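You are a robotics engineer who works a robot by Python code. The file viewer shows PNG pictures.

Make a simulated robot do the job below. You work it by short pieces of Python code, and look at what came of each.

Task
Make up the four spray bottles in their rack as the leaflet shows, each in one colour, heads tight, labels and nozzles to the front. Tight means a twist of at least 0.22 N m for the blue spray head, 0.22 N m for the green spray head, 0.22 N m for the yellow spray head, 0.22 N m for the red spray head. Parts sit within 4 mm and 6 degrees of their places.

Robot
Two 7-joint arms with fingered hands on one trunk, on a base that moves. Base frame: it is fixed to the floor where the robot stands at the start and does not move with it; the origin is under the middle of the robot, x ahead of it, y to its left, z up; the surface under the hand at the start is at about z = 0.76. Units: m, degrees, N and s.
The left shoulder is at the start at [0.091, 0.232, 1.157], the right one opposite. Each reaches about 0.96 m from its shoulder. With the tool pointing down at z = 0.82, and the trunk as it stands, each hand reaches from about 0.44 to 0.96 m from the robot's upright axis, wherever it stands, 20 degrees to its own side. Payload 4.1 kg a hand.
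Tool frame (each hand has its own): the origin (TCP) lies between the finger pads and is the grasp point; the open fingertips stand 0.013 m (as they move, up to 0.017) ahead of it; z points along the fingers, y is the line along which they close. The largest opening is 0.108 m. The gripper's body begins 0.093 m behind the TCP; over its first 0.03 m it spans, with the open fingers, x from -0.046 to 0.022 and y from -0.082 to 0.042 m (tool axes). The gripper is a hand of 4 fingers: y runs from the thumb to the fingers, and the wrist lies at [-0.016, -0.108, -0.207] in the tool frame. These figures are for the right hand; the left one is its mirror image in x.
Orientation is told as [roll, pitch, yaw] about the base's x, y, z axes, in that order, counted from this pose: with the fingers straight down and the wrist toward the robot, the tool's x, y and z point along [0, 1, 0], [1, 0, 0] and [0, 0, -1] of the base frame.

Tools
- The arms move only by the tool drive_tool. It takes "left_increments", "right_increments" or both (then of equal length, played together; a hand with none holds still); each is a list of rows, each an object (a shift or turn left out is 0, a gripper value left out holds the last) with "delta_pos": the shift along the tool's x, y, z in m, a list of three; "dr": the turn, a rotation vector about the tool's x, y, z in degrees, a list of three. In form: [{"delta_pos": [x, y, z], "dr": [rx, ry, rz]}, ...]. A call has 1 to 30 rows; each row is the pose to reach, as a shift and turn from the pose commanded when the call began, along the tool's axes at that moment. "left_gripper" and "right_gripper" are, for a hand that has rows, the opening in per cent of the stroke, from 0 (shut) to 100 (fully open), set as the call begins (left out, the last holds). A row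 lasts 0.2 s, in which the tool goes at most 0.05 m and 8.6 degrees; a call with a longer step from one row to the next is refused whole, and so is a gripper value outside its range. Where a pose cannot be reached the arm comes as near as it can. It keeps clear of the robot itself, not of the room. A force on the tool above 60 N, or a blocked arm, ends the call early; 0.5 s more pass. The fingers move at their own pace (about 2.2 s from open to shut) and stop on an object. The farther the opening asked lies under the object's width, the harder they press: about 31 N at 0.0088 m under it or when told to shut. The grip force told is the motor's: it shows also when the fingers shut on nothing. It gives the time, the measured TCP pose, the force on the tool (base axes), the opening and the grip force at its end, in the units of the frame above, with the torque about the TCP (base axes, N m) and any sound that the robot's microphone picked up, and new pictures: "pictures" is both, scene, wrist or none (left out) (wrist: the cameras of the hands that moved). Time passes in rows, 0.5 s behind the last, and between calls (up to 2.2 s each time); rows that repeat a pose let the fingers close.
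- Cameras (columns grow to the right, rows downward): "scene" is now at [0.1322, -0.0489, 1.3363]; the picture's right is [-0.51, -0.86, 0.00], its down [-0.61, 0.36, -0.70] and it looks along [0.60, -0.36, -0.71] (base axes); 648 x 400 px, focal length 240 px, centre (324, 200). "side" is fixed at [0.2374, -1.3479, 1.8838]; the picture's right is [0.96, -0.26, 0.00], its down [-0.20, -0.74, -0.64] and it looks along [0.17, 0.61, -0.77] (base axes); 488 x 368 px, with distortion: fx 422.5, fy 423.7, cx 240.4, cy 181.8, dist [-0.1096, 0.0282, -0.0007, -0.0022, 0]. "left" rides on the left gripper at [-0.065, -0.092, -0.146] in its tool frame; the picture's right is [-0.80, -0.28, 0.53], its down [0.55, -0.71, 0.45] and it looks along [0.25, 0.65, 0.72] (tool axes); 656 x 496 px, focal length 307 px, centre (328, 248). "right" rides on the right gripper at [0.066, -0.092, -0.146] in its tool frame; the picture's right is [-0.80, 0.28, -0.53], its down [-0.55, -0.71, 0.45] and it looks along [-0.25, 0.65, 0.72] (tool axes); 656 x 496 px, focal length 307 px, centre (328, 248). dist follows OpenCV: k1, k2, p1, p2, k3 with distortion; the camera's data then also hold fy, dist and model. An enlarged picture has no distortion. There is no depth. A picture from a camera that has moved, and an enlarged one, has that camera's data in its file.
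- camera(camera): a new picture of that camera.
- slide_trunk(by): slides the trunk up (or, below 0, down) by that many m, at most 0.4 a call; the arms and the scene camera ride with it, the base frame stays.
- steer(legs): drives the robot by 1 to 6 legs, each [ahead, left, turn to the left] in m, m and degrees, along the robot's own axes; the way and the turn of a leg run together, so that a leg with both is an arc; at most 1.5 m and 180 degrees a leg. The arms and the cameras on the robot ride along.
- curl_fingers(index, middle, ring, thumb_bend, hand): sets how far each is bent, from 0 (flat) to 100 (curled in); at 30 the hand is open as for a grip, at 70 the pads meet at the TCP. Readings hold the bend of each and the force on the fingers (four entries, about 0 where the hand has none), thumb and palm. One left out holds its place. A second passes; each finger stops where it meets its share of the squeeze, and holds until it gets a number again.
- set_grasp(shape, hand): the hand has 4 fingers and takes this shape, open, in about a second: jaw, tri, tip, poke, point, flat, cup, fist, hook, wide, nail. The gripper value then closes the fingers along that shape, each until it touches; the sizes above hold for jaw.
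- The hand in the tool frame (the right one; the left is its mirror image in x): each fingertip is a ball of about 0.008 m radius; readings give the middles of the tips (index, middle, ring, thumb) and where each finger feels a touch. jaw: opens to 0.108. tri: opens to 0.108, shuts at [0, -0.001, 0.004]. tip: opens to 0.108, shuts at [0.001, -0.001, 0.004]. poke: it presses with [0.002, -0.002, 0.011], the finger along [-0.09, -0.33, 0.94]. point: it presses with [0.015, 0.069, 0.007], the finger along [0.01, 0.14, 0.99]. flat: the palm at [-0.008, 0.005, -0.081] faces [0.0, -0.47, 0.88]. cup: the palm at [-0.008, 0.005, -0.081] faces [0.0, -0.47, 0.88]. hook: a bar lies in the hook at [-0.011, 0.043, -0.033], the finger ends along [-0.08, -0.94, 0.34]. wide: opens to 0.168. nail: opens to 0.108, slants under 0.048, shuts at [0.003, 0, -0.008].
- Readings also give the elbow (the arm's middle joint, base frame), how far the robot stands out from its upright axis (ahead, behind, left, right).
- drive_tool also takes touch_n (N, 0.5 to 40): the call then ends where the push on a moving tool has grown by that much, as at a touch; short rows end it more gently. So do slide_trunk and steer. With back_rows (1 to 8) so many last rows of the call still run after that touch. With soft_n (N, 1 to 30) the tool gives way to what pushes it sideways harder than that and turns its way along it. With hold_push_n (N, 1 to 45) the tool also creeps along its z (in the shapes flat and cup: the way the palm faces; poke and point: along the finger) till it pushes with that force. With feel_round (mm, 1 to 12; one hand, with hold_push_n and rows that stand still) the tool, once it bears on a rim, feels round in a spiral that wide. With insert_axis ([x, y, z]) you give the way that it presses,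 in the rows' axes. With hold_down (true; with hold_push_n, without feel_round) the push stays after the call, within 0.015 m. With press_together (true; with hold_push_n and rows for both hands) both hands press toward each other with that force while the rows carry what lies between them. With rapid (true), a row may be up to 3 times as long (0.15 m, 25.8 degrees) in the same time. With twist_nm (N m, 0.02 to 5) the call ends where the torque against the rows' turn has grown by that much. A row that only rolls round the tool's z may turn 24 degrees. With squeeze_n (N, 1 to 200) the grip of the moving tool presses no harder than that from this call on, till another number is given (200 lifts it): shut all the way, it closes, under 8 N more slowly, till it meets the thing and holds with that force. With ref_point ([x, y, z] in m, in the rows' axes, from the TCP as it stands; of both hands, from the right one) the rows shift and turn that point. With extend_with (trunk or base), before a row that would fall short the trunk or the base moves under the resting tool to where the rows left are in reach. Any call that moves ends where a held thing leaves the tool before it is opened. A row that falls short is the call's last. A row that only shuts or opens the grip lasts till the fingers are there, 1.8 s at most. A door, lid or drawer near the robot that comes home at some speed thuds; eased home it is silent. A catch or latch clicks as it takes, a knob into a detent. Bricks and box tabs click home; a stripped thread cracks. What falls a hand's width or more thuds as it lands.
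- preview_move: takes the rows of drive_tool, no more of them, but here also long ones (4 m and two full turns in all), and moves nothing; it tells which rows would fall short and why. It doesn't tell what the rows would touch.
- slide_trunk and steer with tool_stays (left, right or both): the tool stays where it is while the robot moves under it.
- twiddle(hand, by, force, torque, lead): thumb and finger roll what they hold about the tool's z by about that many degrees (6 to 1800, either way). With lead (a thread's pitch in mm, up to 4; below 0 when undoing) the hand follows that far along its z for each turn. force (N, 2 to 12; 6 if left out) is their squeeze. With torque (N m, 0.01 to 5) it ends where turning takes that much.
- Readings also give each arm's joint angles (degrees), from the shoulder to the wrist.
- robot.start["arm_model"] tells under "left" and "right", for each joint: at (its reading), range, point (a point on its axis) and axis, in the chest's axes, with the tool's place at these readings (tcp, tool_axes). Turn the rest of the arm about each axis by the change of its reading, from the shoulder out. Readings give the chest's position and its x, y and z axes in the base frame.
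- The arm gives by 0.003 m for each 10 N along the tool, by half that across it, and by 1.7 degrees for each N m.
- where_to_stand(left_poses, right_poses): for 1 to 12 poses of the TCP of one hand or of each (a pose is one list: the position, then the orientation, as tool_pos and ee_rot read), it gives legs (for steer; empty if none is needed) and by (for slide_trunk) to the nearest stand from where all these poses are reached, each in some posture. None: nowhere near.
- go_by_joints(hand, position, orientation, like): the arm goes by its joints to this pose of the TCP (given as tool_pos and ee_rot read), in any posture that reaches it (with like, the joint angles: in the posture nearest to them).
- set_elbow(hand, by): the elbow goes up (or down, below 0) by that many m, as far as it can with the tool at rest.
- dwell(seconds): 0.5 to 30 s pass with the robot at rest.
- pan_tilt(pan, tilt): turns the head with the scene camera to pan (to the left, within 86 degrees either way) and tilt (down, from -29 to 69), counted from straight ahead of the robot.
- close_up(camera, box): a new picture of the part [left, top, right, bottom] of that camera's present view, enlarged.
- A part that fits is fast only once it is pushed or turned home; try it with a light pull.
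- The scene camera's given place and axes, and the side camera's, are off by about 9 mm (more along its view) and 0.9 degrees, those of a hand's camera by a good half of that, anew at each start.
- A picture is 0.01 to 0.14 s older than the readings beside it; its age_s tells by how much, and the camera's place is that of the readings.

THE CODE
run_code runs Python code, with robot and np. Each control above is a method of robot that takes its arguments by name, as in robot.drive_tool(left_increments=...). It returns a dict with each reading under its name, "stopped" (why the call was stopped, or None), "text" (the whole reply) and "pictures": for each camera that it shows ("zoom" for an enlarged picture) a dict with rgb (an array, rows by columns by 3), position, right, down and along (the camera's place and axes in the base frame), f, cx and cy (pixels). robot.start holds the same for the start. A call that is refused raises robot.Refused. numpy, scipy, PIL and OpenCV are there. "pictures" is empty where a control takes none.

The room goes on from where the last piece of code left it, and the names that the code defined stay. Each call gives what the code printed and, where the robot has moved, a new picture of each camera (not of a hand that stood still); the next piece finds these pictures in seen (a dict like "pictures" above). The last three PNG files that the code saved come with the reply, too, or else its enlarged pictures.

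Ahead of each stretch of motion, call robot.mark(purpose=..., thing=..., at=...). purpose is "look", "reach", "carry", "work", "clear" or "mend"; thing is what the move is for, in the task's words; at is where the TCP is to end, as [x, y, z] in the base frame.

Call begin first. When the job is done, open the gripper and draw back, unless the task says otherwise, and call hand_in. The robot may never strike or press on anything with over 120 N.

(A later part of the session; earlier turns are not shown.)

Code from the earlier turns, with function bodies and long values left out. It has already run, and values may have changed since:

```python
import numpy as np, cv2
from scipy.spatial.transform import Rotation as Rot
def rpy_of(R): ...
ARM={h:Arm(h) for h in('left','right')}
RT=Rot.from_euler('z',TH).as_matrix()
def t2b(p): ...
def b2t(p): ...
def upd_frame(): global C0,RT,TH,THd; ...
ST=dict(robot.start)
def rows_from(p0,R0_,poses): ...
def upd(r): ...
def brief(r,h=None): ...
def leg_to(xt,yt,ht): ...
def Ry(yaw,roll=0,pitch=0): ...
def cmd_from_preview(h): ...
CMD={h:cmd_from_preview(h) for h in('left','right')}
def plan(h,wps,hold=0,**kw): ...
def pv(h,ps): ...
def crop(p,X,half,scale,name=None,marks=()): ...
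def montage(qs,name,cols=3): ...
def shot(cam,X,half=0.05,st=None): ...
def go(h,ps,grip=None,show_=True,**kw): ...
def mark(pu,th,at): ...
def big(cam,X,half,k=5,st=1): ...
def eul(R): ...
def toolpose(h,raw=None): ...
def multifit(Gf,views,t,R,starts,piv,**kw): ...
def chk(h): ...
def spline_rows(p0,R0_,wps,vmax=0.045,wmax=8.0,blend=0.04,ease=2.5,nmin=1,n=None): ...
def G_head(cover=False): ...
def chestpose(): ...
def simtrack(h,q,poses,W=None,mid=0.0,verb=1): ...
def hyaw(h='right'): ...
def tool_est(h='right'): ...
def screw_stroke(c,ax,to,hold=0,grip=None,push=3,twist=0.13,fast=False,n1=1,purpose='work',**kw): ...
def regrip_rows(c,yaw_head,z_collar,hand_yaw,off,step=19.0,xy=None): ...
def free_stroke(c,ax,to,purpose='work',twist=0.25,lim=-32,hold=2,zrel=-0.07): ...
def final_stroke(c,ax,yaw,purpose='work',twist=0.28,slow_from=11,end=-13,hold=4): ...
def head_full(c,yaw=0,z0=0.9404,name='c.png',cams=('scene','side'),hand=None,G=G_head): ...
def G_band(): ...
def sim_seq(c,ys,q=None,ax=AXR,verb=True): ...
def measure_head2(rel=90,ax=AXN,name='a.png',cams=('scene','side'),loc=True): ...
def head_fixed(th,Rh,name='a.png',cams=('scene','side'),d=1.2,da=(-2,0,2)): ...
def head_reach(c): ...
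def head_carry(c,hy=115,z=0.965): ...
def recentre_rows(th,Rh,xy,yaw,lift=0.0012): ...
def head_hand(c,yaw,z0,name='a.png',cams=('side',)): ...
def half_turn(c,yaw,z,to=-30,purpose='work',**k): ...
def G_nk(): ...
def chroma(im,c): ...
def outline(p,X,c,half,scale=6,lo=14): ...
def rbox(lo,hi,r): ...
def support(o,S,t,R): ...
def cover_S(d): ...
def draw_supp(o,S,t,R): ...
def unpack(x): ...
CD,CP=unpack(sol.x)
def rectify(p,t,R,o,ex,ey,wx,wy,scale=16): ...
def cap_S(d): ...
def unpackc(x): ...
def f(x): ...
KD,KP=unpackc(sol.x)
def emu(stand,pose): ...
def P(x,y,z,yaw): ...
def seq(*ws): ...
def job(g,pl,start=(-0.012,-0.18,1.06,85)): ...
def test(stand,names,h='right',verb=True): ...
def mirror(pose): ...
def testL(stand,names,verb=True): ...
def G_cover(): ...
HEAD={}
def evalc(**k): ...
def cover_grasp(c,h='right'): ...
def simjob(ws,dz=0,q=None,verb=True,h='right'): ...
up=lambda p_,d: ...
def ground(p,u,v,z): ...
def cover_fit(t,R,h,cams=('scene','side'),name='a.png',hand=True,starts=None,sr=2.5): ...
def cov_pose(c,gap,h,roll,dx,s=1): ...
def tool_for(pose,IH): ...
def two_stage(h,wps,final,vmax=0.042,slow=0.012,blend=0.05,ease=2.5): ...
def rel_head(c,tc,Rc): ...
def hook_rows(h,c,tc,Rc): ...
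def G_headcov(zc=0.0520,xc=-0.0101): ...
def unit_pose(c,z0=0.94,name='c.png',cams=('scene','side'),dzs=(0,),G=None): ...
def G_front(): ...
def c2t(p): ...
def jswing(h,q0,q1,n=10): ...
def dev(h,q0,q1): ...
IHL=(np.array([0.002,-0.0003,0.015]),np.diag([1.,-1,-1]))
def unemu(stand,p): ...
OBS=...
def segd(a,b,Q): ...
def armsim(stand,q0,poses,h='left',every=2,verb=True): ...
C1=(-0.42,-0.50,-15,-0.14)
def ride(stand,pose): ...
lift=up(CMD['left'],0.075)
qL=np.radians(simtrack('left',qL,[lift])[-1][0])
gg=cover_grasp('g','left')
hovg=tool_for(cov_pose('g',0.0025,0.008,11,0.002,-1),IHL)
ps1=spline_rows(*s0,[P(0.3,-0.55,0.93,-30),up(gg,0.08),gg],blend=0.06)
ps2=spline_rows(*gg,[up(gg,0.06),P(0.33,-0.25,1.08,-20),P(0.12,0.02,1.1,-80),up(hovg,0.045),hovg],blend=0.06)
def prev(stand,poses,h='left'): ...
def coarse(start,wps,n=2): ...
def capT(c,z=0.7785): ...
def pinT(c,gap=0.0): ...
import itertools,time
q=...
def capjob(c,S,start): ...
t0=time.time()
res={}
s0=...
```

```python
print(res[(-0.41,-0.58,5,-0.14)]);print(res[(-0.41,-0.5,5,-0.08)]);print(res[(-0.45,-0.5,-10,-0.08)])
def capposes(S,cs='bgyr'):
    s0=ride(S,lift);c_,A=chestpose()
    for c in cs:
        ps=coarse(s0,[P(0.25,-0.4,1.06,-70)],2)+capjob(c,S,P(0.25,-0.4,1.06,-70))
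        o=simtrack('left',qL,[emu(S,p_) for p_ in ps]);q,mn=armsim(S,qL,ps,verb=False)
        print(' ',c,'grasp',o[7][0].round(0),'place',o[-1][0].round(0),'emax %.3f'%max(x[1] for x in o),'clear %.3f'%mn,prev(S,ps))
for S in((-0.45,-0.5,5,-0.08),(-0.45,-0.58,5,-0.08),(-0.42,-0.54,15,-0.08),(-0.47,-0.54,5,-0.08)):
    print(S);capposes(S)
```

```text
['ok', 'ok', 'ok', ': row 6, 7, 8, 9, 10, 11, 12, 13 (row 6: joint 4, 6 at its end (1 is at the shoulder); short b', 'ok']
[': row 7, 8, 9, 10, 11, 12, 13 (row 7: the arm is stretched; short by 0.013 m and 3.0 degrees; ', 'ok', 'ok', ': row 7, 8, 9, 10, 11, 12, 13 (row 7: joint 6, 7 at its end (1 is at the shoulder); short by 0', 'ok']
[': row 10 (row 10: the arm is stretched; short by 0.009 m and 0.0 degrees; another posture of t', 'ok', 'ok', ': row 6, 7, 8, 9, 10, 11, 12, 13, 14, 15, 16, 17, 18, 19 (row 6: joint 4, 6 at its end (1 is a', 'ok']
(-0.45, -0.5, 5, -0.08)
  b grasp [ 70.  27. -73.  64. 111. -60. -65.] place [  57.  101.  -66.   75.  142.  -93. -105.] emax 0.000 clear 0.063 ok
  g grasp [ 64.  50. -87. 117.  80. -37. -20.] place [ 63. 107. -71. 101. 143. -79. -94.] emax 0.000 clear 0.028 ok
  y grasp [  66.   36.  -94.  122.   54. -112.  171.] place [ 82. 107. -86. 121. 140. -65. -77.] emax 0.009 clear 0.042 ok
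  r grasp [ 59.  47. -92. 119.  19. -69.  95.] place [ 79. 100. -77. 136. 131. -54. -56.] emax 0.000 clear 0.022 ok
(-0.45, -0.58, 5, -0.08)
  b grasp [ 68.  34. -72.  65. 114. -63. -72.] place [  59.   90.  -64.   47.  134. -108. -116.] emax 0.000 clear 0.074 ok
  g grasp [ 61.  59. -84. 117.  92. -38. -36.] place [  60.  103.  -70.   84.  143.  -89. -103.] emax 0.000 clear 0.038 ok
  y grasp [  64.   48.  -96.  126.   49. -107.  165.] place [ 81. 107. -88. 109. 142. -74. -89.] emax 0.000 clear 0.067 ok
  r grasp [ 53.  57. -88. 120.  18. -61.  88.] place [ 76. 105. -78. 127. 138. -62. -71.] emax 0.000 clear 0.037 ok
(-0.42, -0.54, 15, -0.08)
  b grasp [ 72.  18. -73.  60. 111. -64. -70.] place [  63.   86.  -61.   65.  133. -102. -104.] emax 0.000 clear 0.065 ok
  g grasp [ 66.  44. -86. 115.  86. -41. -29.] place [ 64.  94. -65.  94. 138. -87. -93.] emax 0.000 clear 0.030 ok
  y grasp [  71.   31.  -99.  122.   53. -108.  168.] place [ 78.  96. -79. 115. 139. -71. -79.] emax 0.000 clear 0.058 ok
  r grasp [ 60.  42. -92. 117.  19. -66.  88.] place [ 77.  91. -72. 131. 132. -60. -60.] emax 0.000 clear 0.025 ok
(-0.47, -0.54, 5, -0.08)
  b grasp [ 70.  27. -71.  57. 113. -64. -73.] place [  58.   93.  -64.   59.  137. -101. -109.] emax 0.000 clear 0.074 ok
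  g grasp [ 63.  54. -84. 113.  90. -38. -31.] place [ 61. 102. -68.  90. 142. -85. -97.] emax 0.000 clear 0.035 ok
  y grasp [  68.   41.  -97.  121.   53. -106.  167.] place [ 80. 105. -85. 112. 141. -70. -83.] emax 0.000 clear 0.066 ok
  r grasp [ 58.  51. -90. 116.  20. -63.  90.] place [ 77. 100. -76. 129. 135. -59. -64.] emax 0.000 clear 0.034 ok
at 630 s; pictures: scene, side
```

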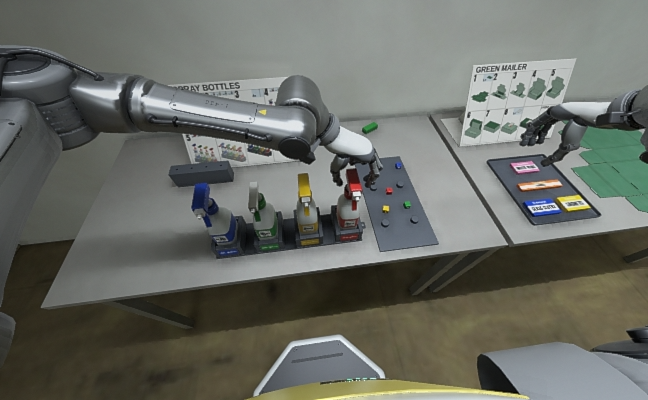

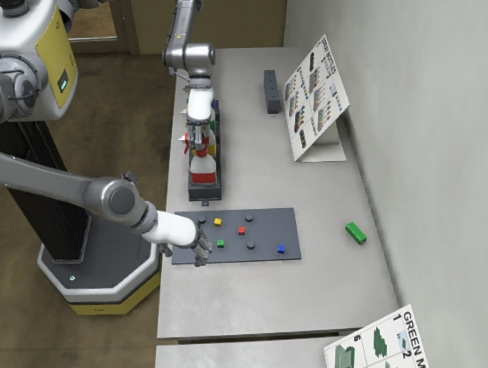

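```python
def capT(c,h='left',z=0.7785):
    t,R=KP[c];X=t+R@[-0.0096,0,0];return (X*[1,1,0]+[0,0,z],Ry(eul(R)[2]+(90 if h=='right' else -90)))
def pinT(c,gap=0.0,h='left'):
    th,Rh=HEAD[c];return (th+Rh@[-0.0549-0.0096-gap,0,0.0613+0.004],Ry(eul(Rh)[2]+(90 if h=='right' else -90)))
def prevh(stand,poses,h):
    t=robot.preview_move(**{h+'_increments':rows_from(*CMD[h],([lift] if h=='left' else [])+[emu(stand,p_) for p_ in poses])})['text'].split('\n')[0];return 'ok' if 'short' not in t else t[26:130]
print('S1')
for S in((-0.42,-0.54,-8,-0.11),(-0.42,-0.56,-12,-0.11),(-0.42,-0.56,-12,-0.07),(-0.41,-0.55,-8,-0.09)):
    s0=ride(S,lift);w=[P(0.3,-0.55,0.93,-30),up(gg,0.08),gg,up(gg,0.06),P(0.36,-0.28,1.02,-10),P(0.12,0.02,1.1,-80),up(hovg,0.045),up(hovg,-0.025)]
    ps=coarse(s0,w,3);o=simtrack('left',qL,[emu(S,p_) for p_ in ps]);q,mn=armsim(S,qL,ps,verb=False);print(S,'clear %.3f'%mn,o[8][0].round(0),np.degrees(q).round(0),prev(S,ps))
print('S2');g=capT('y')
for S in itertools.product((-0.56,-0.64),(-0.48,-0.58),(10,25),(-0.10,)):
    s0=ride(S,lift);ps=coarse(s0,[P(0.10,-0.33,1.06,-20),up(g,0.1),g,up(g,0.1),(t2b([0.04,-0.33,1.08]),Ry(20))],3)
    o=simtrack('left',qL,[emu(S,p_) for p_ in ps]);q,mn=armsim(S,qL,ps,verb=False);print(S,'clear %.3f'%mn,o[8][0].round(0),prev(S,ps))
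print('S3');qR=np.radians(ST['right_joint angles'])
for S in itertools.product((-0.47,-0.53),(-0.05,-0.15),(0,-12),(-0.10,)):
    print(S);s0=ride(S,CMD['right'])
    for c in 'rgb':
        g=capT(c,'right');yg=eul(KP[c][1])[2]+90;tg=b2t(g[0]);ho=pinT(c,0.02,'right')
        ps=coarse(s0,[P(0.1,-0.42,1.03,60),(up(g,0.1)),g,up(g,0.1),P(0.08,-0.33,1.08,(yg+90)/2),up(ho,0.07),ho,pinT(c,0,'right')],2)
        o=simtrack('right',qR,[emu(S,p_) for p_ in ps]);q,mn=armsim(S,qR,ps,'right',verb=False);print('  ',c,'clear %.3f'%mn,o[5][0].round(0),o[-1][0].round(0),prevh(S,ps,'right'))
```

```text
S1
(-0.42, -0.54, -8, -0.11) clear 0.125 [ 71.  32. -88.  50.  51. -58.  88.] [ 68. 124. -81. 102. 138. -80. -96.] ok
(-0.42, -0.56, -12, -0.11) clear 0.124 [ 68.  41. -86.  59.  49. -59.  91.] [  70.  128.  -87.   98.  138.  -83. -101.] ok
(-0.42, -0.56, -12, -0.07) clear 0.140 [ 64.  37. -84.  52.  47. -56.  89.] [  62.  126.  -87.   98.  140.  -75. -105.] ok
(-0.41, -0.55, -8, -0.09) clear 0.129 [ 68.  33. -86.  52.  48. -58.  89.] [ 65. 124. -82. 101. 138. -78. -99.] ok
S2
(-0.56, -0.48, 10, -0.1) clear 0.089 [  77.   24.  -96.   97.   61. -101.  156.] ok
(-0.56, -0.48, 25, -0.1) clear 0.124 [ 85.   4. -99.  81.  63. -94. 146.] ok
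(-0.56, -0.58, 10, -0.1) clear 0.108 [ 74.  37. -95. 103.  55. -98. 150.] ok
(-0.56, -0.58, 25, -0.1) clear 0.140 [ 81.  16. -99.  87.  57. -92. 142.] ok
(-0.64, -0.48, 10, -0.1) clear 0.133 [ 81.  18. -98.  77.  63. -93. 144.] ok
(-0.64, -0.48, 25, -0.1) clear 0.179 [  87.   -7. -104.   52.   69.  -84.  131.] ok
(-0.64, -0.58, 10, -0.1) clear 0.149 [ 78.  30. -97.  84.  58. -90. 140.] ok
(-0.64, -0.58, 25, -0.1) clear 0.187 [  85.    6. -103.   62.   65.  -82.  130.] ok
S3
(-0.47, -0.05, 0, -0.1)
   r clear 0.230 [ -65.  145.   45.  114.  132.  -57. -144.] [-47. 146.  55. 138. 140. -22. -38.] ok
   g clear 0.246 [-65. 146.  34. 111. 163. -25. -96.] [-65. 146.  78. 143.  88. -17.  18.] t: row 11, 12, 13, 14, 15, 16 (row 11: the arm would meet the other arm; short by 0.051 m and 0.0 degree
   b clear 0.262 [-65. 146.  39.  98. 163. -26. -89.] [-65. 146.  85. 143. 105. -17.   4.] t: row 11, 12, 13, 14, 15, 16 (row 11: the arm would meet the other arm; short by 0.114 m and 1.0 degree
(-0.47, -0.05, -12, -0.1)
   r clear 0.263 [ -65.  146.   55.  124.  120.  -54. -134.] [-65. 146.  78. 136. 126. -29. -31.] t: row 11, 12, 13, 14, 15, 16 (row 11: the arm would meet the other arm; short by 0.069 m and 13.0 degre
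   g clear 0.289 [-65. 146.  44. 115. 157. -26. -93.] [-65. 146.  88. 143. 121. -20. -15.] t: row 11, 12, 13, 14, 15, 16 (row 11: the arm would meet the other arm; short by 0.171 m and 0.0 degree
   b clear 0.307 [-65. 146.  50. 108. 142. -23. -71.] [-65. 146.  96. 143. 120. -24.  -9.] t: row 11, 12, 13, 14, 15, 16 (row 11: the arm would meet the other arm; short by 0.221 m and 3.0 degree
(-0.47, -0.15, 0, -0.1)
   r clear 0.261 [ -65.  146.   51.  120.  132.  -53. -135.] [-65. 146.  75. 143. 101. -24.   2.] t: row 11, 12, 13, 14, 15, 16 (row 11: the arm would meet the other arm; short by 0.034 m and 7.0 degree
   g clear 0.289 [-65. 146.  40. 119. 159. -18. -87.] [-65. 146.  80. 143.  84. -14.  23.] t: row 11, 12, 13, 14, 15, 16 (row 11: the arm would meet the other arm; short by 0.167 m and 0.0 degree
   b clear 0.296 [-65. 146.  43. 104. 162. -21. -84.] [-65. 146.  86. 143. 102. -14.   8.] t: row 11, 12, 13, 14, 15, 16 (row 11: the arm would meet the other arm; short by 0.219 m and 3.0 degree
(-0.47, -0.15, -12, -0.1)
   r clear 0.328 [ -65.  146.   57.  122.  133.  -52. -143.] [-65. 146.  80. 142. 107. -21.  -8.] t: row 9, 10, 11, 12, 13, 14, 15, 16 (row 9: the arm would meet the other arm; short by 0.015 m and 3.0 
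   g clear 0.347 [-65. 146.  50. 128. 129. -16. -60.] [-65. 146.  92. 143. 123. -19. -13.] t: row 9, 10, 11, 12, 13, 14, 15, 16 (row 9: the arm would meet the other arm; short by 0.014 m and 0.0 
   b clear 0.354 [-65. 146.  52. 118. 125. -14. -50.] [-61. 146.  72. 143.  11.   5.  79.] t: row 10, 11, 12, 13, 14, 15, 16 (row 10: the arm would meet the other arm; short by 0.039 m and 1.0 de
(-0.53, -0.05, 0, -0.1)
   r clear 0.230 [ -65.  145.   46.  110.  132.  -57. -145.] [-60. 146.  67. 126. 136. -31. -38.] ok
   g clear 0.255 [-65. 145.  36. 106. 163. -27. -96.] [-65. 145.  75. 143.  82. -16.  19.] t: row 11, 12, 13, 14, 15, 16 (row 11: the arm would meet the other arm; short by 0.055 m and 0.0 degree
   b clear 0.270 [-65. 146.  40.  95. 163. -26. -88.] [-65. 146.  81. 142.  96. -15.   8.] t: row 6, 11, 12, 13, 14, 15, 16 (row 6: the arm is stretched; short by 0.03 m and 0.0 degrees; the last
(-0.53, -0.05, -12, -0.1)
   r clear 0.151 [  77.    8.  -69.   16.   89. -112. -165.] [ 110.   57. -100.  126.  126.  -33.  -31.] t: row 6, 11, 12, 13, 14, 15, 16 (row 6: joint 6 at its end (1 is at the shoulder); short by 0.03 m and 
   g clear 0.159 [ 46.  45. -41.  84.  96. -81. -67.] [ 77.  16. -57. 113.  80. -72.   6.] t: row 11, 12, 13, 14, 15, 16 (row 11: the arm would meet the other arm; short by 0.118 m and 0.0 degree
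   b clear 0.122 [ 69.  23. -39.  27.  91. -83. -87.] [ 80.  -2. -56.  96.  76. -74.   1.] t: row 4, 5, 6, 7, 8, 11, 12, 13, 14, 15, 16 (row 4: the arm is stretched; short by 0.036 m and 4.0 degr
(-0.53, -0.15, 0, -0.1)
   r clear 0.275 [ -65.  146.   54.  120.  126.  -52. -128.] [-65. 146.  75. 135. 112. -24. -12.] t: row 11, 12, 13, 14, 15, 16 (row 11: the arm would meet the other arm; short by 0.048 m and 9.0 degree
   g clear 0.298 [-65. 146.  42. 115. 158. -20. -85.] [-65. 146.  80. 143.  92. -15.  13.] t: row 11, 12, 13, 14, 15, 16 (row 11: the arm would meet the other arm; short by 0.141 m and 0.0 degree
   b clear 0.308 [-65. 146.  46. 105. 145. -19. -66.] [-65. 146.  83. 142.  91. -12.  15.] t: row 11, 12, 13, 14, 15, 16 (row 11: the arm would meet the other arm; short by 0.184 m and 2.0 degree
(-0.53, -0.15, -12, -0.1)
   r clear 0.180 [  79.   -0.  -66.   16.   89. -112. -157.] [ 129.   37. -114.  117.  160.  -18.  -50.] t: row 6, 11, 12, 13, 14, 15, 16 (row 6: the arm would meet the other arm; short by 0.044 m and 0.0 degr
   g clear 0.168 [ 48.  40. -47.  91.  91. -75. -55.] [ 84.   3. -61. 100.  77. -69.   8.] t: row 11, 12, 13, 14, 15, 16 (row 11: the arm would meet the other arm; short by 0.109 m and 0.0 degree
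   b clear 0.156 [ 68.  18. -42.  33.  90. -78. -78.] [ 89. -15. -57.  76.  77. -69.  -2.] t: row 4, 5, 6, 7, 8, 11, 12, 13, 14, 15, 16 (row 4: the arm is stretched; short by 0.008 m and 1.0 degr
at 630 s; pictures: scene, side
```

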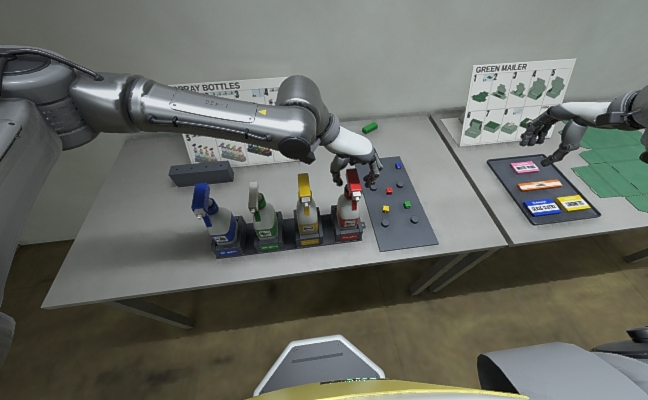

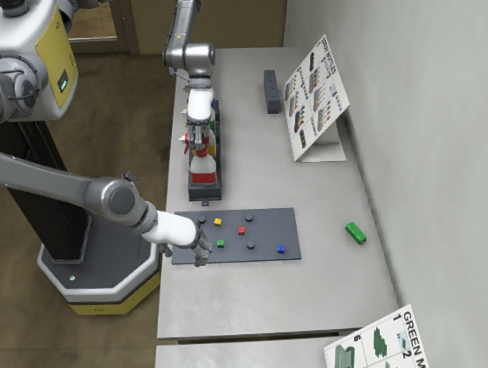

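```python
print('S1')
for S in((-0.42,-0.56,-12,0),(-0.42,-0.56,-17,0),(-0.42,-0.55,-22,0),(-0.41,-0.54,-17,0)):
    s0=ride(S,lift);w=[P(0.3,-0.55,1.0,-30),up(gg,0.08),gg,up(gg,-0.02),up(gg,0.06),P(0.36,-0.28,1.02,-10),P(0.12,0.02,1.1,-80),up(hovg,0.045),up(hovg,-0.025)]
    ps=coarse(s0,w,3);o=simtrack('left',qL,[emu(S,p_) for p_ in ps]);q,mn=armsim(S,qL,ps,verb=False);print(S,'clear %.3f'%mn,o[8][0].round(0),np.degrees(q).round(0),prev(S,ps))
print('S2')
for S in((-0.60,-0.52,18,0),(-0.58,-0.50,10,0),(-0.60,-0.55,10,0),(-0.56,-0.52,22,0)):
  s0=ride(S,lift);print(S)
  for c in 'yr':
    g=capT(c);yg=eul(KP[c][1])[2]-90;ho=pinT(c,0.02)
    ps=coarse(s0,[P(0.08,-0.30,1.08,-40),up(g,0.1),g,up(g,0.1),P(0.05,-0.28,1.08,(yg-90)/2),up(ho,0.07),ho,pinT(c)],3)
    o=simtrack('left',qL,[emu(S,p_) for p_ in ps]);q,mn=armsim(S,qL,ps,verb=False);print('  ',c,'clear %.3f'%mn,o[8][0].round(0),o[-1][0].round(0),prev(S,ps))
```

```text
S1
(-0.42, -0.56, -12, 0) clear 0.183 [ 61.  27. -86.  33.  48. -47.  85.] [  66.  122.  -99.   98.  140.  -67. -109.] ok
(-0.42, -0.56, -17, 0) clear 0.175 [ 57.  38. -84.  46.  44. -50.  92.] [  60.  126. -100.   96.  145.  -65. -115.] ok
(-0.42, -0.55, -22, 0) clear 0.170 [ 54.  46. -83.  55.  42. -52.  97.] [  69.  133. -110.   98.  142.  -66. -115.] ok
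(-0.41, -0.54, -17, 0) clear 0.165 [ 57.  38. -84.  50.  42. -53.  95.] [  63.  129. -102.  102.  142.  -64. -111.] ok
S2
(-0.6, -0.52, 18, 0)
   y clear 0.155 [ 67.   8. -93.  66.  45. -91. 137.] [ 71.  61. -68.  81. 125. -78. -78.] ok
   r clear 0.098 [ 65.  16. -93.  65.  35. -41.  71.] [ 75.  57. -72.  95. 122. -66. -64.] ok
(-0.58, -0.5, 10, 0)
   y clear 0.118 [ 62.  19. -89.  81.  43. -98. 144.] [ 67.  77. -70.  96. 129. -69. -76.] ok
   r clear 0.074 [ 60.  27. -90.  79.  27. -48.  79.] [ 73.  71. -76. 109. 124. -58. -61.] ok
(-0.6, -0.55, 10, 0)
   y clear 0.139 [ 62.  23. -89.  79.  43. -94. 140.] [ 67.  74. -69.  83. 130. -76. -83.] ok
   r clear 0.090 [ 60.  30. -89.  76.  30. -43.  74.] [ 71.  71. -73. 100. 127. -64. -69.] ok
(-0.56, -0.52, 22, 0)
   y clear 0.140 [ 65.   7. -93.  73.  42. -95. 139.] [ 71.  60. -68.  87. 125. -76. -77.] ok
   r clear 0.088 [ 64.  15. -93.  71.  31. -45.  73.] [ 76.  56. -73. 101. 122. -65. -63.] ok
at 630 s; pictures: scene, side
```

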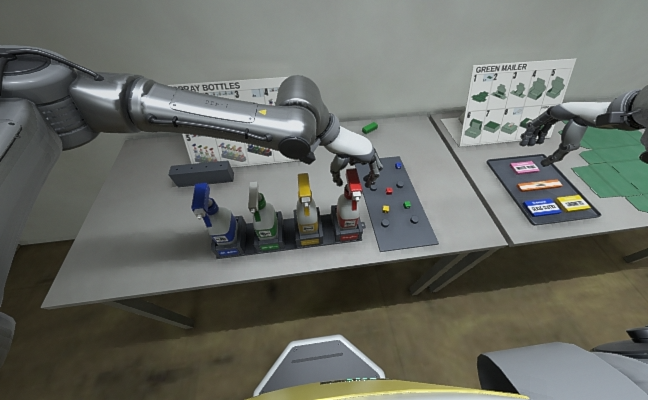

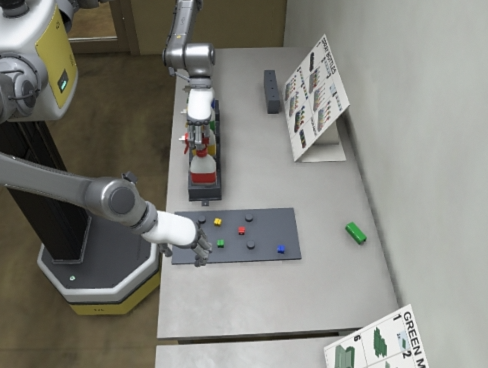

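```python
S1=(-0.42,-0.56,-15,0)
p0=CMD['left'];end=(t2b([0.04,-0.15,1.09]),Ry(-80))
ps=plan('left',[up(p0,0.06),end],blend=0.03)
mark('clear','red cover',end[0]);r=go('left',ps)
leg=leg_to(*S1[:3]);print(leg)
mark('reach','green cover',gg[0])
r=upd(robot.steer(legs=[leg]));print(r['stopped'],r['t'],r['robot x, y, heading'],b2t([*r['robot x, y, heading'][:2],0]),r['robot x, y, heading'][2]-THd)
for h in('left','right'):CMD[h]=cmd_from_preview(h);brief(r,h)
```

```text
t=631.2 stopped=None
 left T=[ 0.0408 -0.1503  1.0884] rpy'=[ -0.1   0.1 -80.3] F=[-0.6, -0.2, -0.4] Tq=[0.02, 0.01, -0.03] w=0.0509 g=0.1 q=[ 92.  39. -82. 111.  86. -44.  15.]
 left joints allow a turn about the tool's z of: [180.0, -170.0]
 err mm [ 0.8 -0.3 -1.6] deg [ 0.08  0.12 -0.31]
[0.17027310926821976, -0.5059781116070565, -14.790580516327163]
None 635.0 [-0.1263, -0.7502, -27.6] [-0.4229 -0.5757  0.    ] -15.109419483672841
t=635.0 stopped=None
 left T=[ 0.0942 -0.82    1.088 ] rpy'=[ -0.1   0.1 -94.5] F=[-0.6, 0.1, -0.1] Tq=[0.0, -0.01, 0.0] w=0.0509 g=0.1 q=[ 92.  39. -82. 111.  86. -44.  15.]
t=635.0 stopped=None
 right T=[-0.0842 -1.2405  1.0701] rpy'=[ -0.1   0.3 -19.2] F=[-0.5, 1.1, 0.8] Tq=[0.01, -0.02, 0.01] w=0.0495 g=0.0 q=[  5. 123. -38. 124.  61. -17.  60.]
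at 635 s; pictures: scene, right, left, side
```

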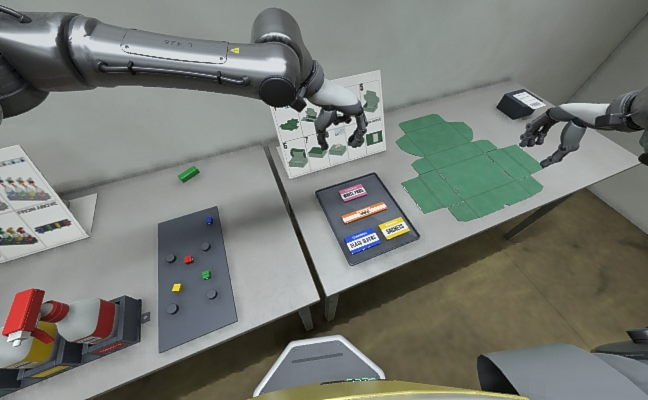

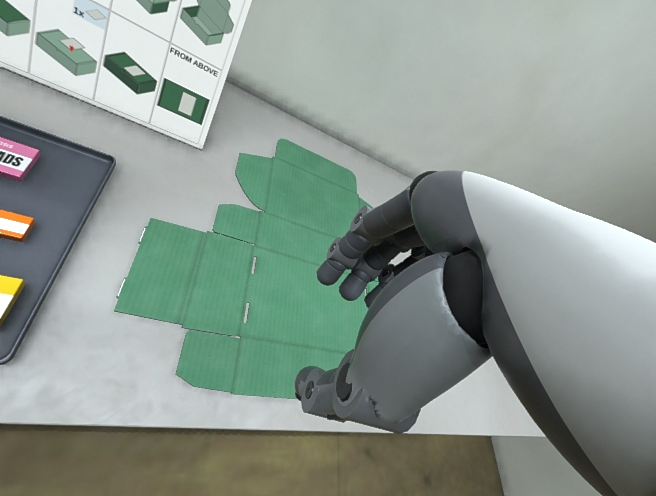

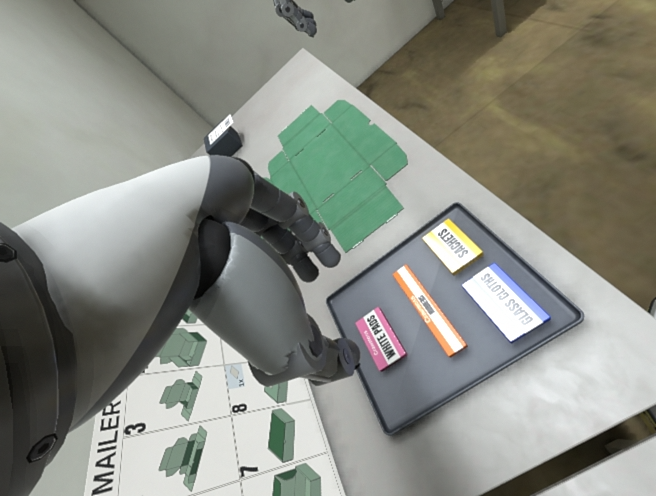

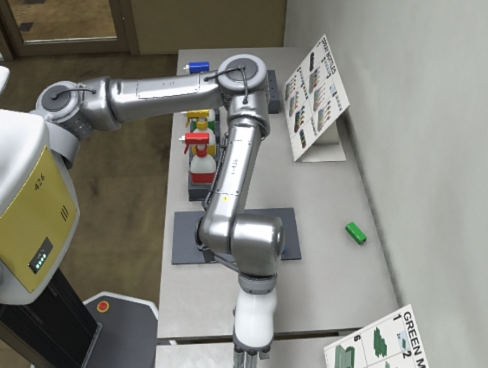

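```python
mark('look','green cover',CMD['left'][0])
r=upd(robot.pan_tilt(pan=55,tilt=42))
STN=2
t,R=CP['g'];tc,Rc=cover_fit(t,R,'left',hand=False,sr=(0.3,0.3,2.5));print(b2t(t),eul(R))
th,Rh=unit_pose('g',G=G_head,name='b.png',cams=('scene',));print(b2t(HEAD['g'][0]),eul(HEAD['g'][1]))
tb,Rb=unit_pose('r',name='c.png');print(b2t(HEAD['r'][0]),eul(HEAD['r'][1]))
```

```text
scores [101, 101, 101, 101, 101, 101, 101, 101, 100, 100, 100, 100, 100, 100, 100, 100, 100, 100, 100, 100, 100]
 fit n [62, 64] med 0.61 shift mm [-0. -0.  0.] rot [0. 0. 0.] sd [0.2 0.2 0.3] [0.3 0.3 0.4]
cover [ 0.474  -0.3823  0.7586] [  0.01  -0.06 118.1 ]
[ 0.474  -0.3827  0.7578] [ -0.    -0.   117.94]
unit g [-0.001   0.0624  0.9399] [-0.    0.24 -2.01]
[0.     0.0605 0.9397] [ 0.18 -0.29 -0.66]
unit r [-0.0005 -0.1789  0.9399] [ 0.95  0.2  -1.36]
[-0.0003 -0.1801  0.94  ] [ 0.   -0.   -1.32]
at 637 s; pictures: scene, side, a.png, b.png, c.png
```

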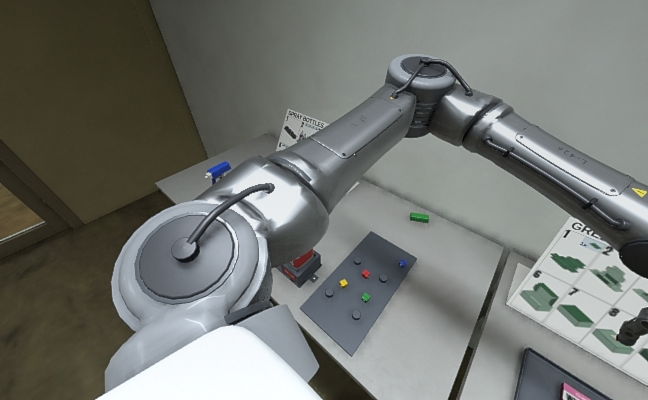

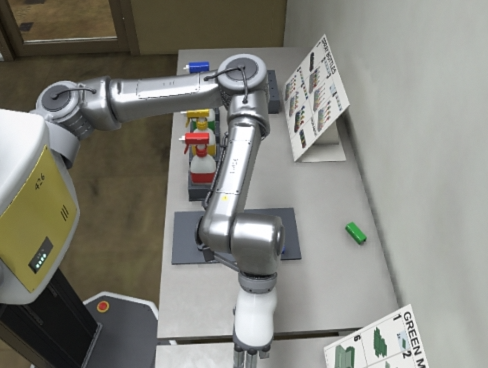

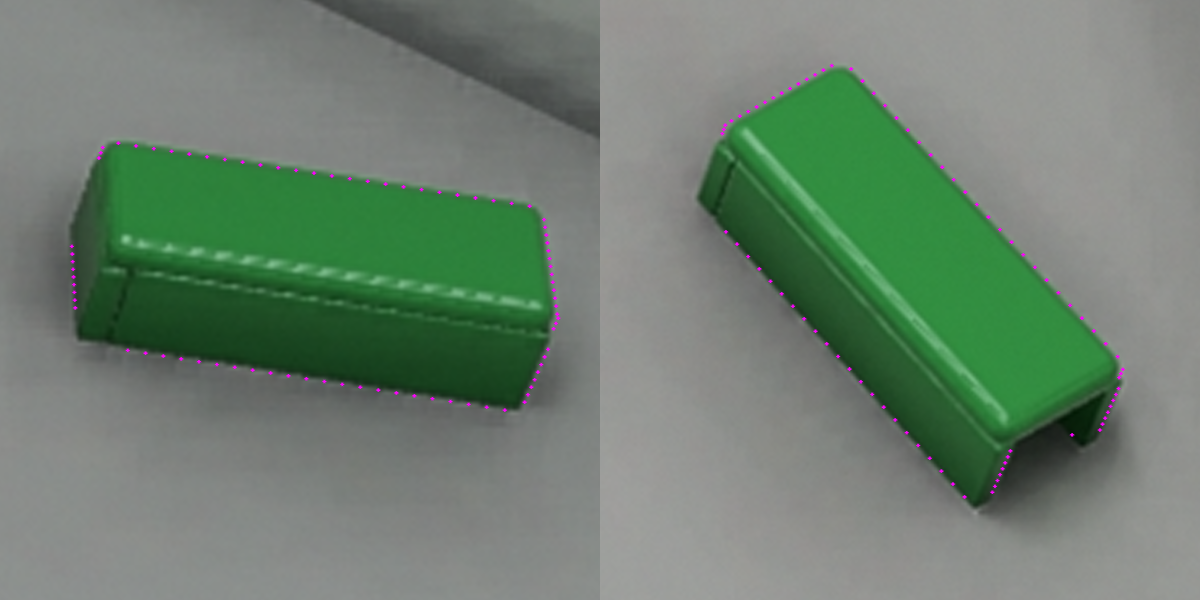

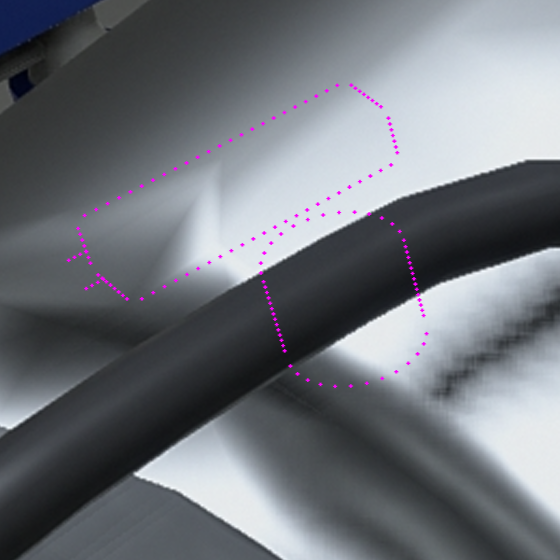

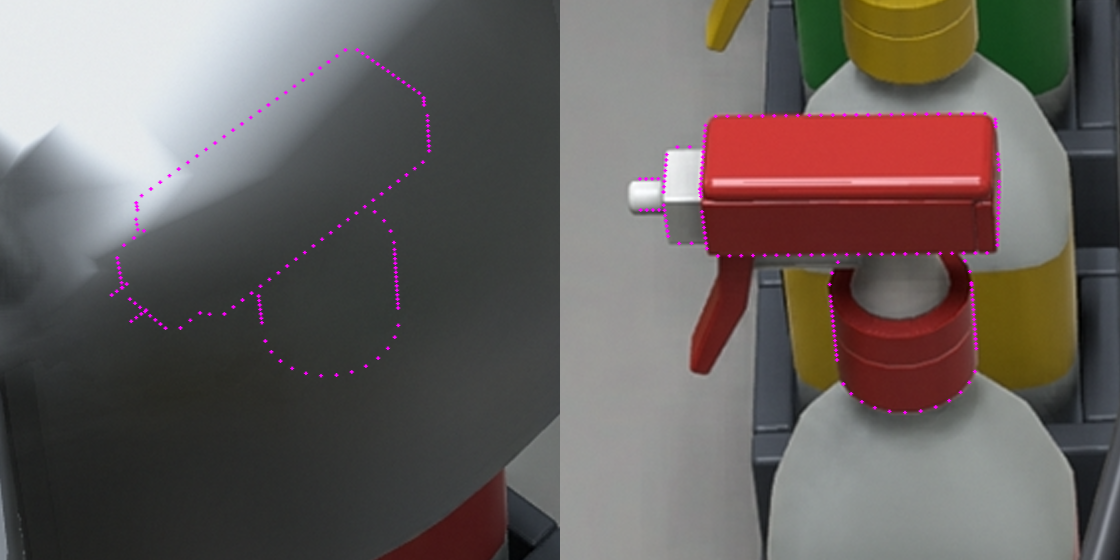

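```python
X=t2b([0.52,-0.38,0.76]);ims=[]
for cam in('scene','side'):
    p_=big(cam,X,0.12,4,STN);ims.append(crop(p_,X,0.12,2.5,marks=[[t2b([x,y,0.758]) for x in(0.53,0.55,0.57,0.59) for y in np.arange(-0.5,-0.25,0.02)]]))
montage(ims,'a.png',2)
gg=(t2b([0.474,-0.3825,0.7742])+CP['g'][1]@[-0.0015,0,0],Ry(28));qL=np.radians(ST['left_joint angles'])
ps=two_stage('left',[P(0.33,-0.58,1.03,-25),up(gg,0.10)],gg,vmax=0.046,slow=0.014,blend=[0.15,0.04,0.04]);pv('left',ps)
x,y,h=ST['robot x, y, heading'];HERE=(*b2t([x,y,0])[:2],h-THd,0);armsim(HERE,qL,ps);
```

```text
26 rows: every row is in reach
[ 0.105 -0.808  1.085] -91 [ 92.  40. -83. 111.  84. -44.  18.] e0.000 el [ 0.11 -0.36  1.34] d 0.358
[ 0.152 -0.761  1.074] -78 [ 89.  46. -85. 114.  74. -44.  31.] e0.000 el [ 0.11 -0.31  1.33] d 0.341
[ 0.204 -0.708  1.061] -62 [ 85.  51. -85. 114.  65. -47.  44.] e0.000 el [ 0.1  -0.27  1.32] d 0.320
[ 0.256 -0.654  1.047] -47 [ 81.  55. -85. 112.  58. -50.  55.] e0.000 el [ 0.09 -0.24  1.3 ] d 0.303
[ 0.306 -0.6    1.025] -31 [ 78.  58. -85. 107.  53. -53.  65.] e0.000 el [ 0.08 -0.22  1.29] d 0.285
[ 0.354 -0.544  0.996] -16 [ 74.  58. -85. 101.  48. -56.  75.] e0.000 el [ 0.08 -0.21  1.27] d 0.266
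[ 0.398 -0.488  0.957] 0 [ 70.  56. -85.  91.  46. -58.  83.] e0.000 el [ 0.08 -0.21  1.24] d 0.244
[ 0.44  -0.43   0.911] 15 [ 67.  52. -86.  78.  46. -59.  90.] e0.000 el [ 0.08 -0.23  1.21] d 0.220
[ 0.471 -0.389  0.866] 27 [ 65.  46. -86.  62.  47. -57.  92.] e0.000 el [ 0.08 -0.26  1.18] d 0.202
[ 0.475 -0.384  0.829] 28 [ 63.  41. -87.  54.  47. -54.  92.] e0.000 el [ 0.08 -0.28  1.16] d 0.191
[ 0.475 -0.384  0.802] 28 [ 61.  38. -88.  48.  47. -51.  92.] e0.000 el [ 0.08 -0.3   1.14] d 0.186
[ 0.475 -0.384  0.784] 28 [ 60.  36. -88.  44.  48. -48.  91.] e0.000 el [ 0.08 -0.31  1.13] d 0.186
[ 0.475 -0.384  0.776] 28 [ 60.  34. -89.  42.  48. -47.  90.] e0.000 el [ 0.08 -0.32  1.12] d 0.187
[ 0.475 -0.384  0.774] 28 [ 60.  34. -89.  41.  48. -47.  90.] e0.000 el [ 0.07 -0.32  1.12] d 0.188
at 637 s; pictures: scene, side, a.png
```

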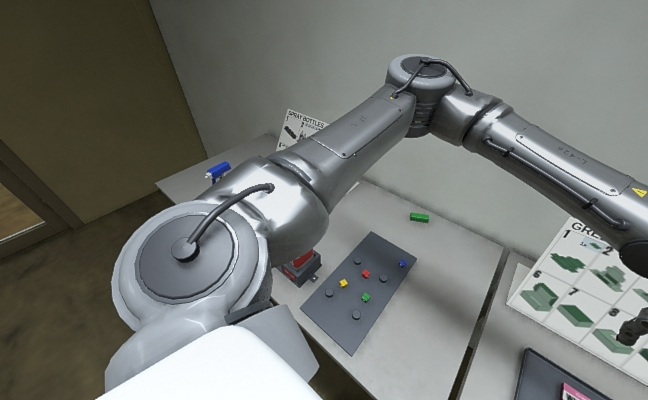

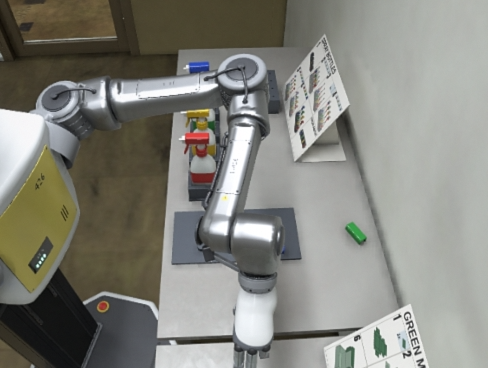

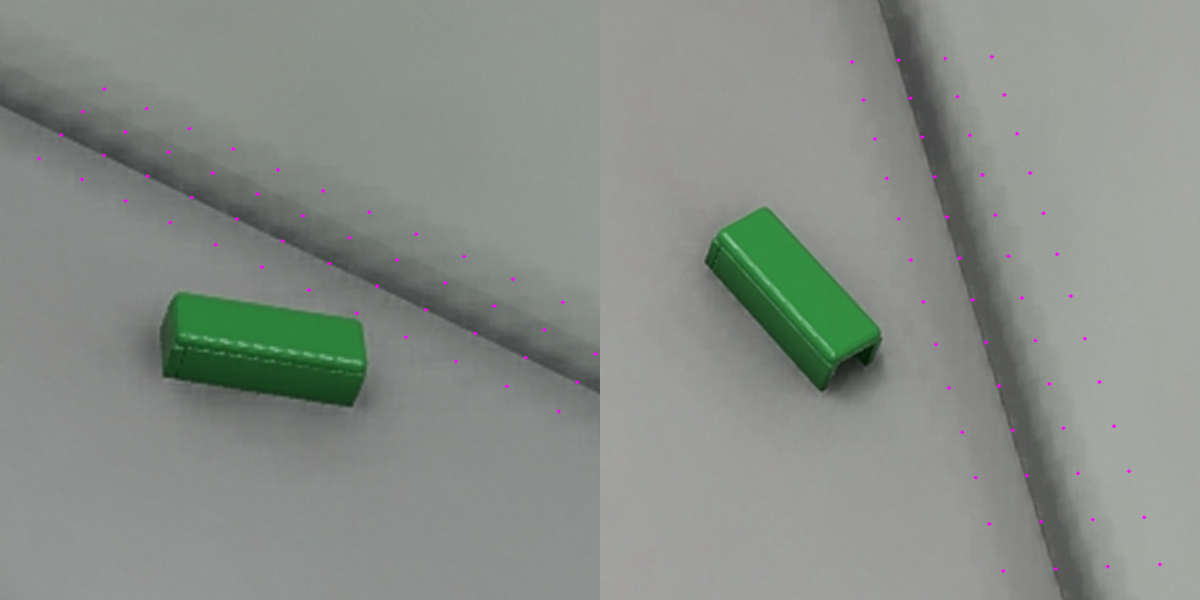

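```python
ps=two_stage('left',[P(0.29,-0.56,1.04,-25),(gg[0]+RT@[-0.008,0,0.095],gg[1]),up(gg,0.045)],gg,vmax=0.044,slow=0.012,blend=[0.15,0.04,0.02,0.02])
if pv('left',ps):
    mark('reach','green cover',gg[0]);r=go('left',ps,grip=43);chk('left')
```

```text
24 rows: every row is in reach
t=642.5 stopped=None
 left T=[ 0.4752 -0.3829  0.7766] rpy'=[ 0.  -0.1 27.9] F=[-0.4, 0.5, 0.0] Tq=[-0.01, 0.0, 0.03] w=0.0473 g=0.1 q=[ 59.  36. -86.  45.  45. -49.  91.]
 left joints allow a turn about the tool's z of: [40.0, -10.0]
 err mm [0.5 0.9 2.4] deg [ 0.05 -0.09 -0.11]
 cam-cmd [0.8 0.3 1.9] [-0.03 -0.07 -0.26] read-cmd [0.5 0.9 2.4] [ 0.05 -0.09 -0.11]
at 643 s; pictures: scene, left, side
```

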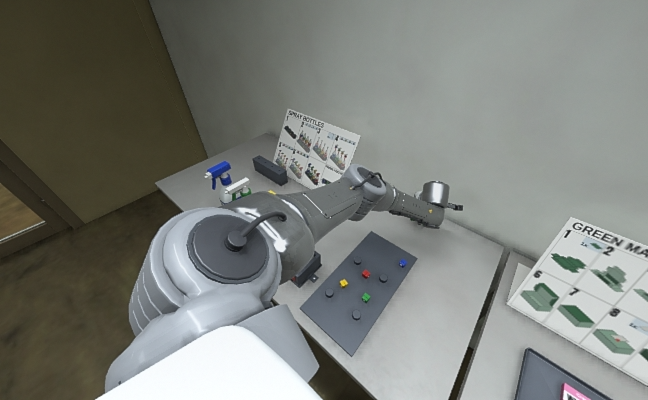

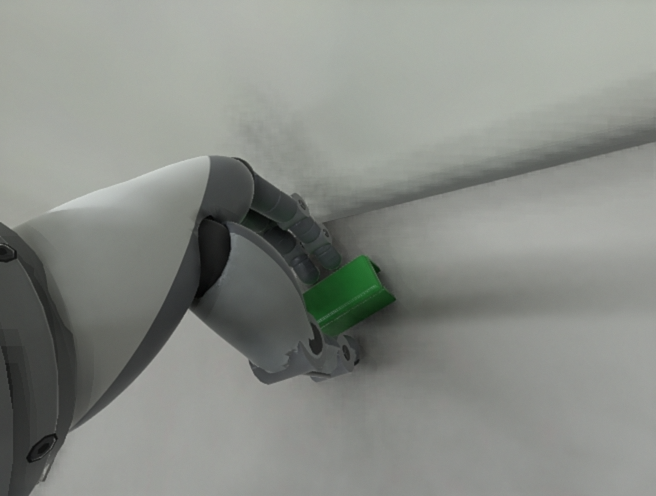

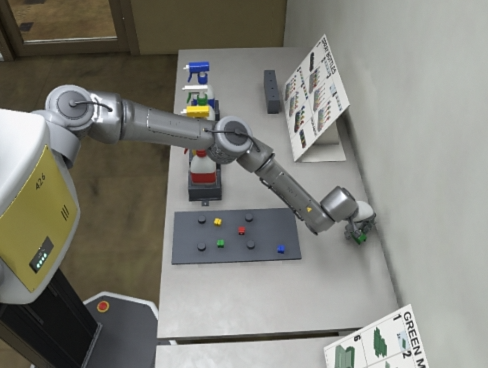

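```python
g2=(gg[0]+RT@[-0.0004,-0.0005,-0.0022],gg[1])
mark('reach','green cover',g2[0]);r=go('left',[g2]*4,grip=0,squeeze_n=25);print(r['left_fingertips']);chk('left')
th,Rh=unit_pose('g',G=G_head,name='b.png');print(b2t(HEAD['g'][0]),eul(HEAD['g'][1]))
v=shot('left',CP['g'][0]+[0,0,0.011],0.05,STN)
tc,Rc=multifit(G_cover,[v],*CP['g'],[(dx,dy,0,0,0,0) for dx in(-2,0,2) for dy in(-2,0,2)],piv=(0,0,0.011),sp=(0.004,0.004,0.0005),sr=(1.5,1,2),rads=(2.5,2,1.5,1,0.7),name='a.png',half=0.05,scale=6,ctr=(0,0,0.005));print(b2t(tc),eul(Rc))
a,Ra=toolpose('left');print(Ra.T@(tc-a),np.degrees(Rot.from_matrix(Ra.T@Rc@np.diag([1,-1,-1])).as_rotvec()))
```

```text
t=643.8 stopped=None
 left T=[ 0.4746 -0.3846  0.774 ] rpy'=[ 0.   0.  27.9] F=[-0.3, 0.9, -0.2] Tq=[0.02, -0.01, -0.01] w=0.022 g=22.3 q=[ 59.  36. -87.  44.  45. -48.  91.]
 left_mean force: [0.23, -0.1, 0.01]
 left_touch: [[-0.0103, 0.0103, 0.0044], [0.0096, 0.0116, 0.0039], None, [0.0009, -0.0161, 0.0034]]
 right_mean force: [-0.21, -0.15, -0.28]
 left joints allow a turn about the tool's z of: [40.0, -10.0]
 err mm [ 0.3 -0.2  2. ] deg [ 0.    0.   -0.11]
[[-0.0103, 0.0178, 0.0048], [0.01, 0.0177, 0.0041], [0.0275, -0.0081, -0.0597], [0.0012, -0.024, 0.0032]]
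 cam-cmd [-0.1 -1.6  0.5] [-0.08  0.06 -0.27] read-cmd [ 0.3 -0.2  2. ] [ 0.    0.   -0.11]
unit g [-0.0005  0.0584  0.9417] [-0.03  0.31 -0.41]
[0.     0.0605 0.9397] [ 0.18 -0.29 -0.66]
 scores [32, 32, 31, 31, 31, 17, 13, 12, 12]
 fit n [37] med 0.31 shift mm [ 0.1  0.  -0. ] rot [ 0.1 -0.1 -0.1] sd [0.3 0.3 0.5] [1.  0.8 0.6]
[ 0.4721 -0.3827  0.7577] [ -0.3   -0.67 115.46]
[ 0.0038 -0.0003  0.0148] [-0.3992  0.7072  2.2702]
at 644 s; pictures: scene, left, side, b.png, a.png
```

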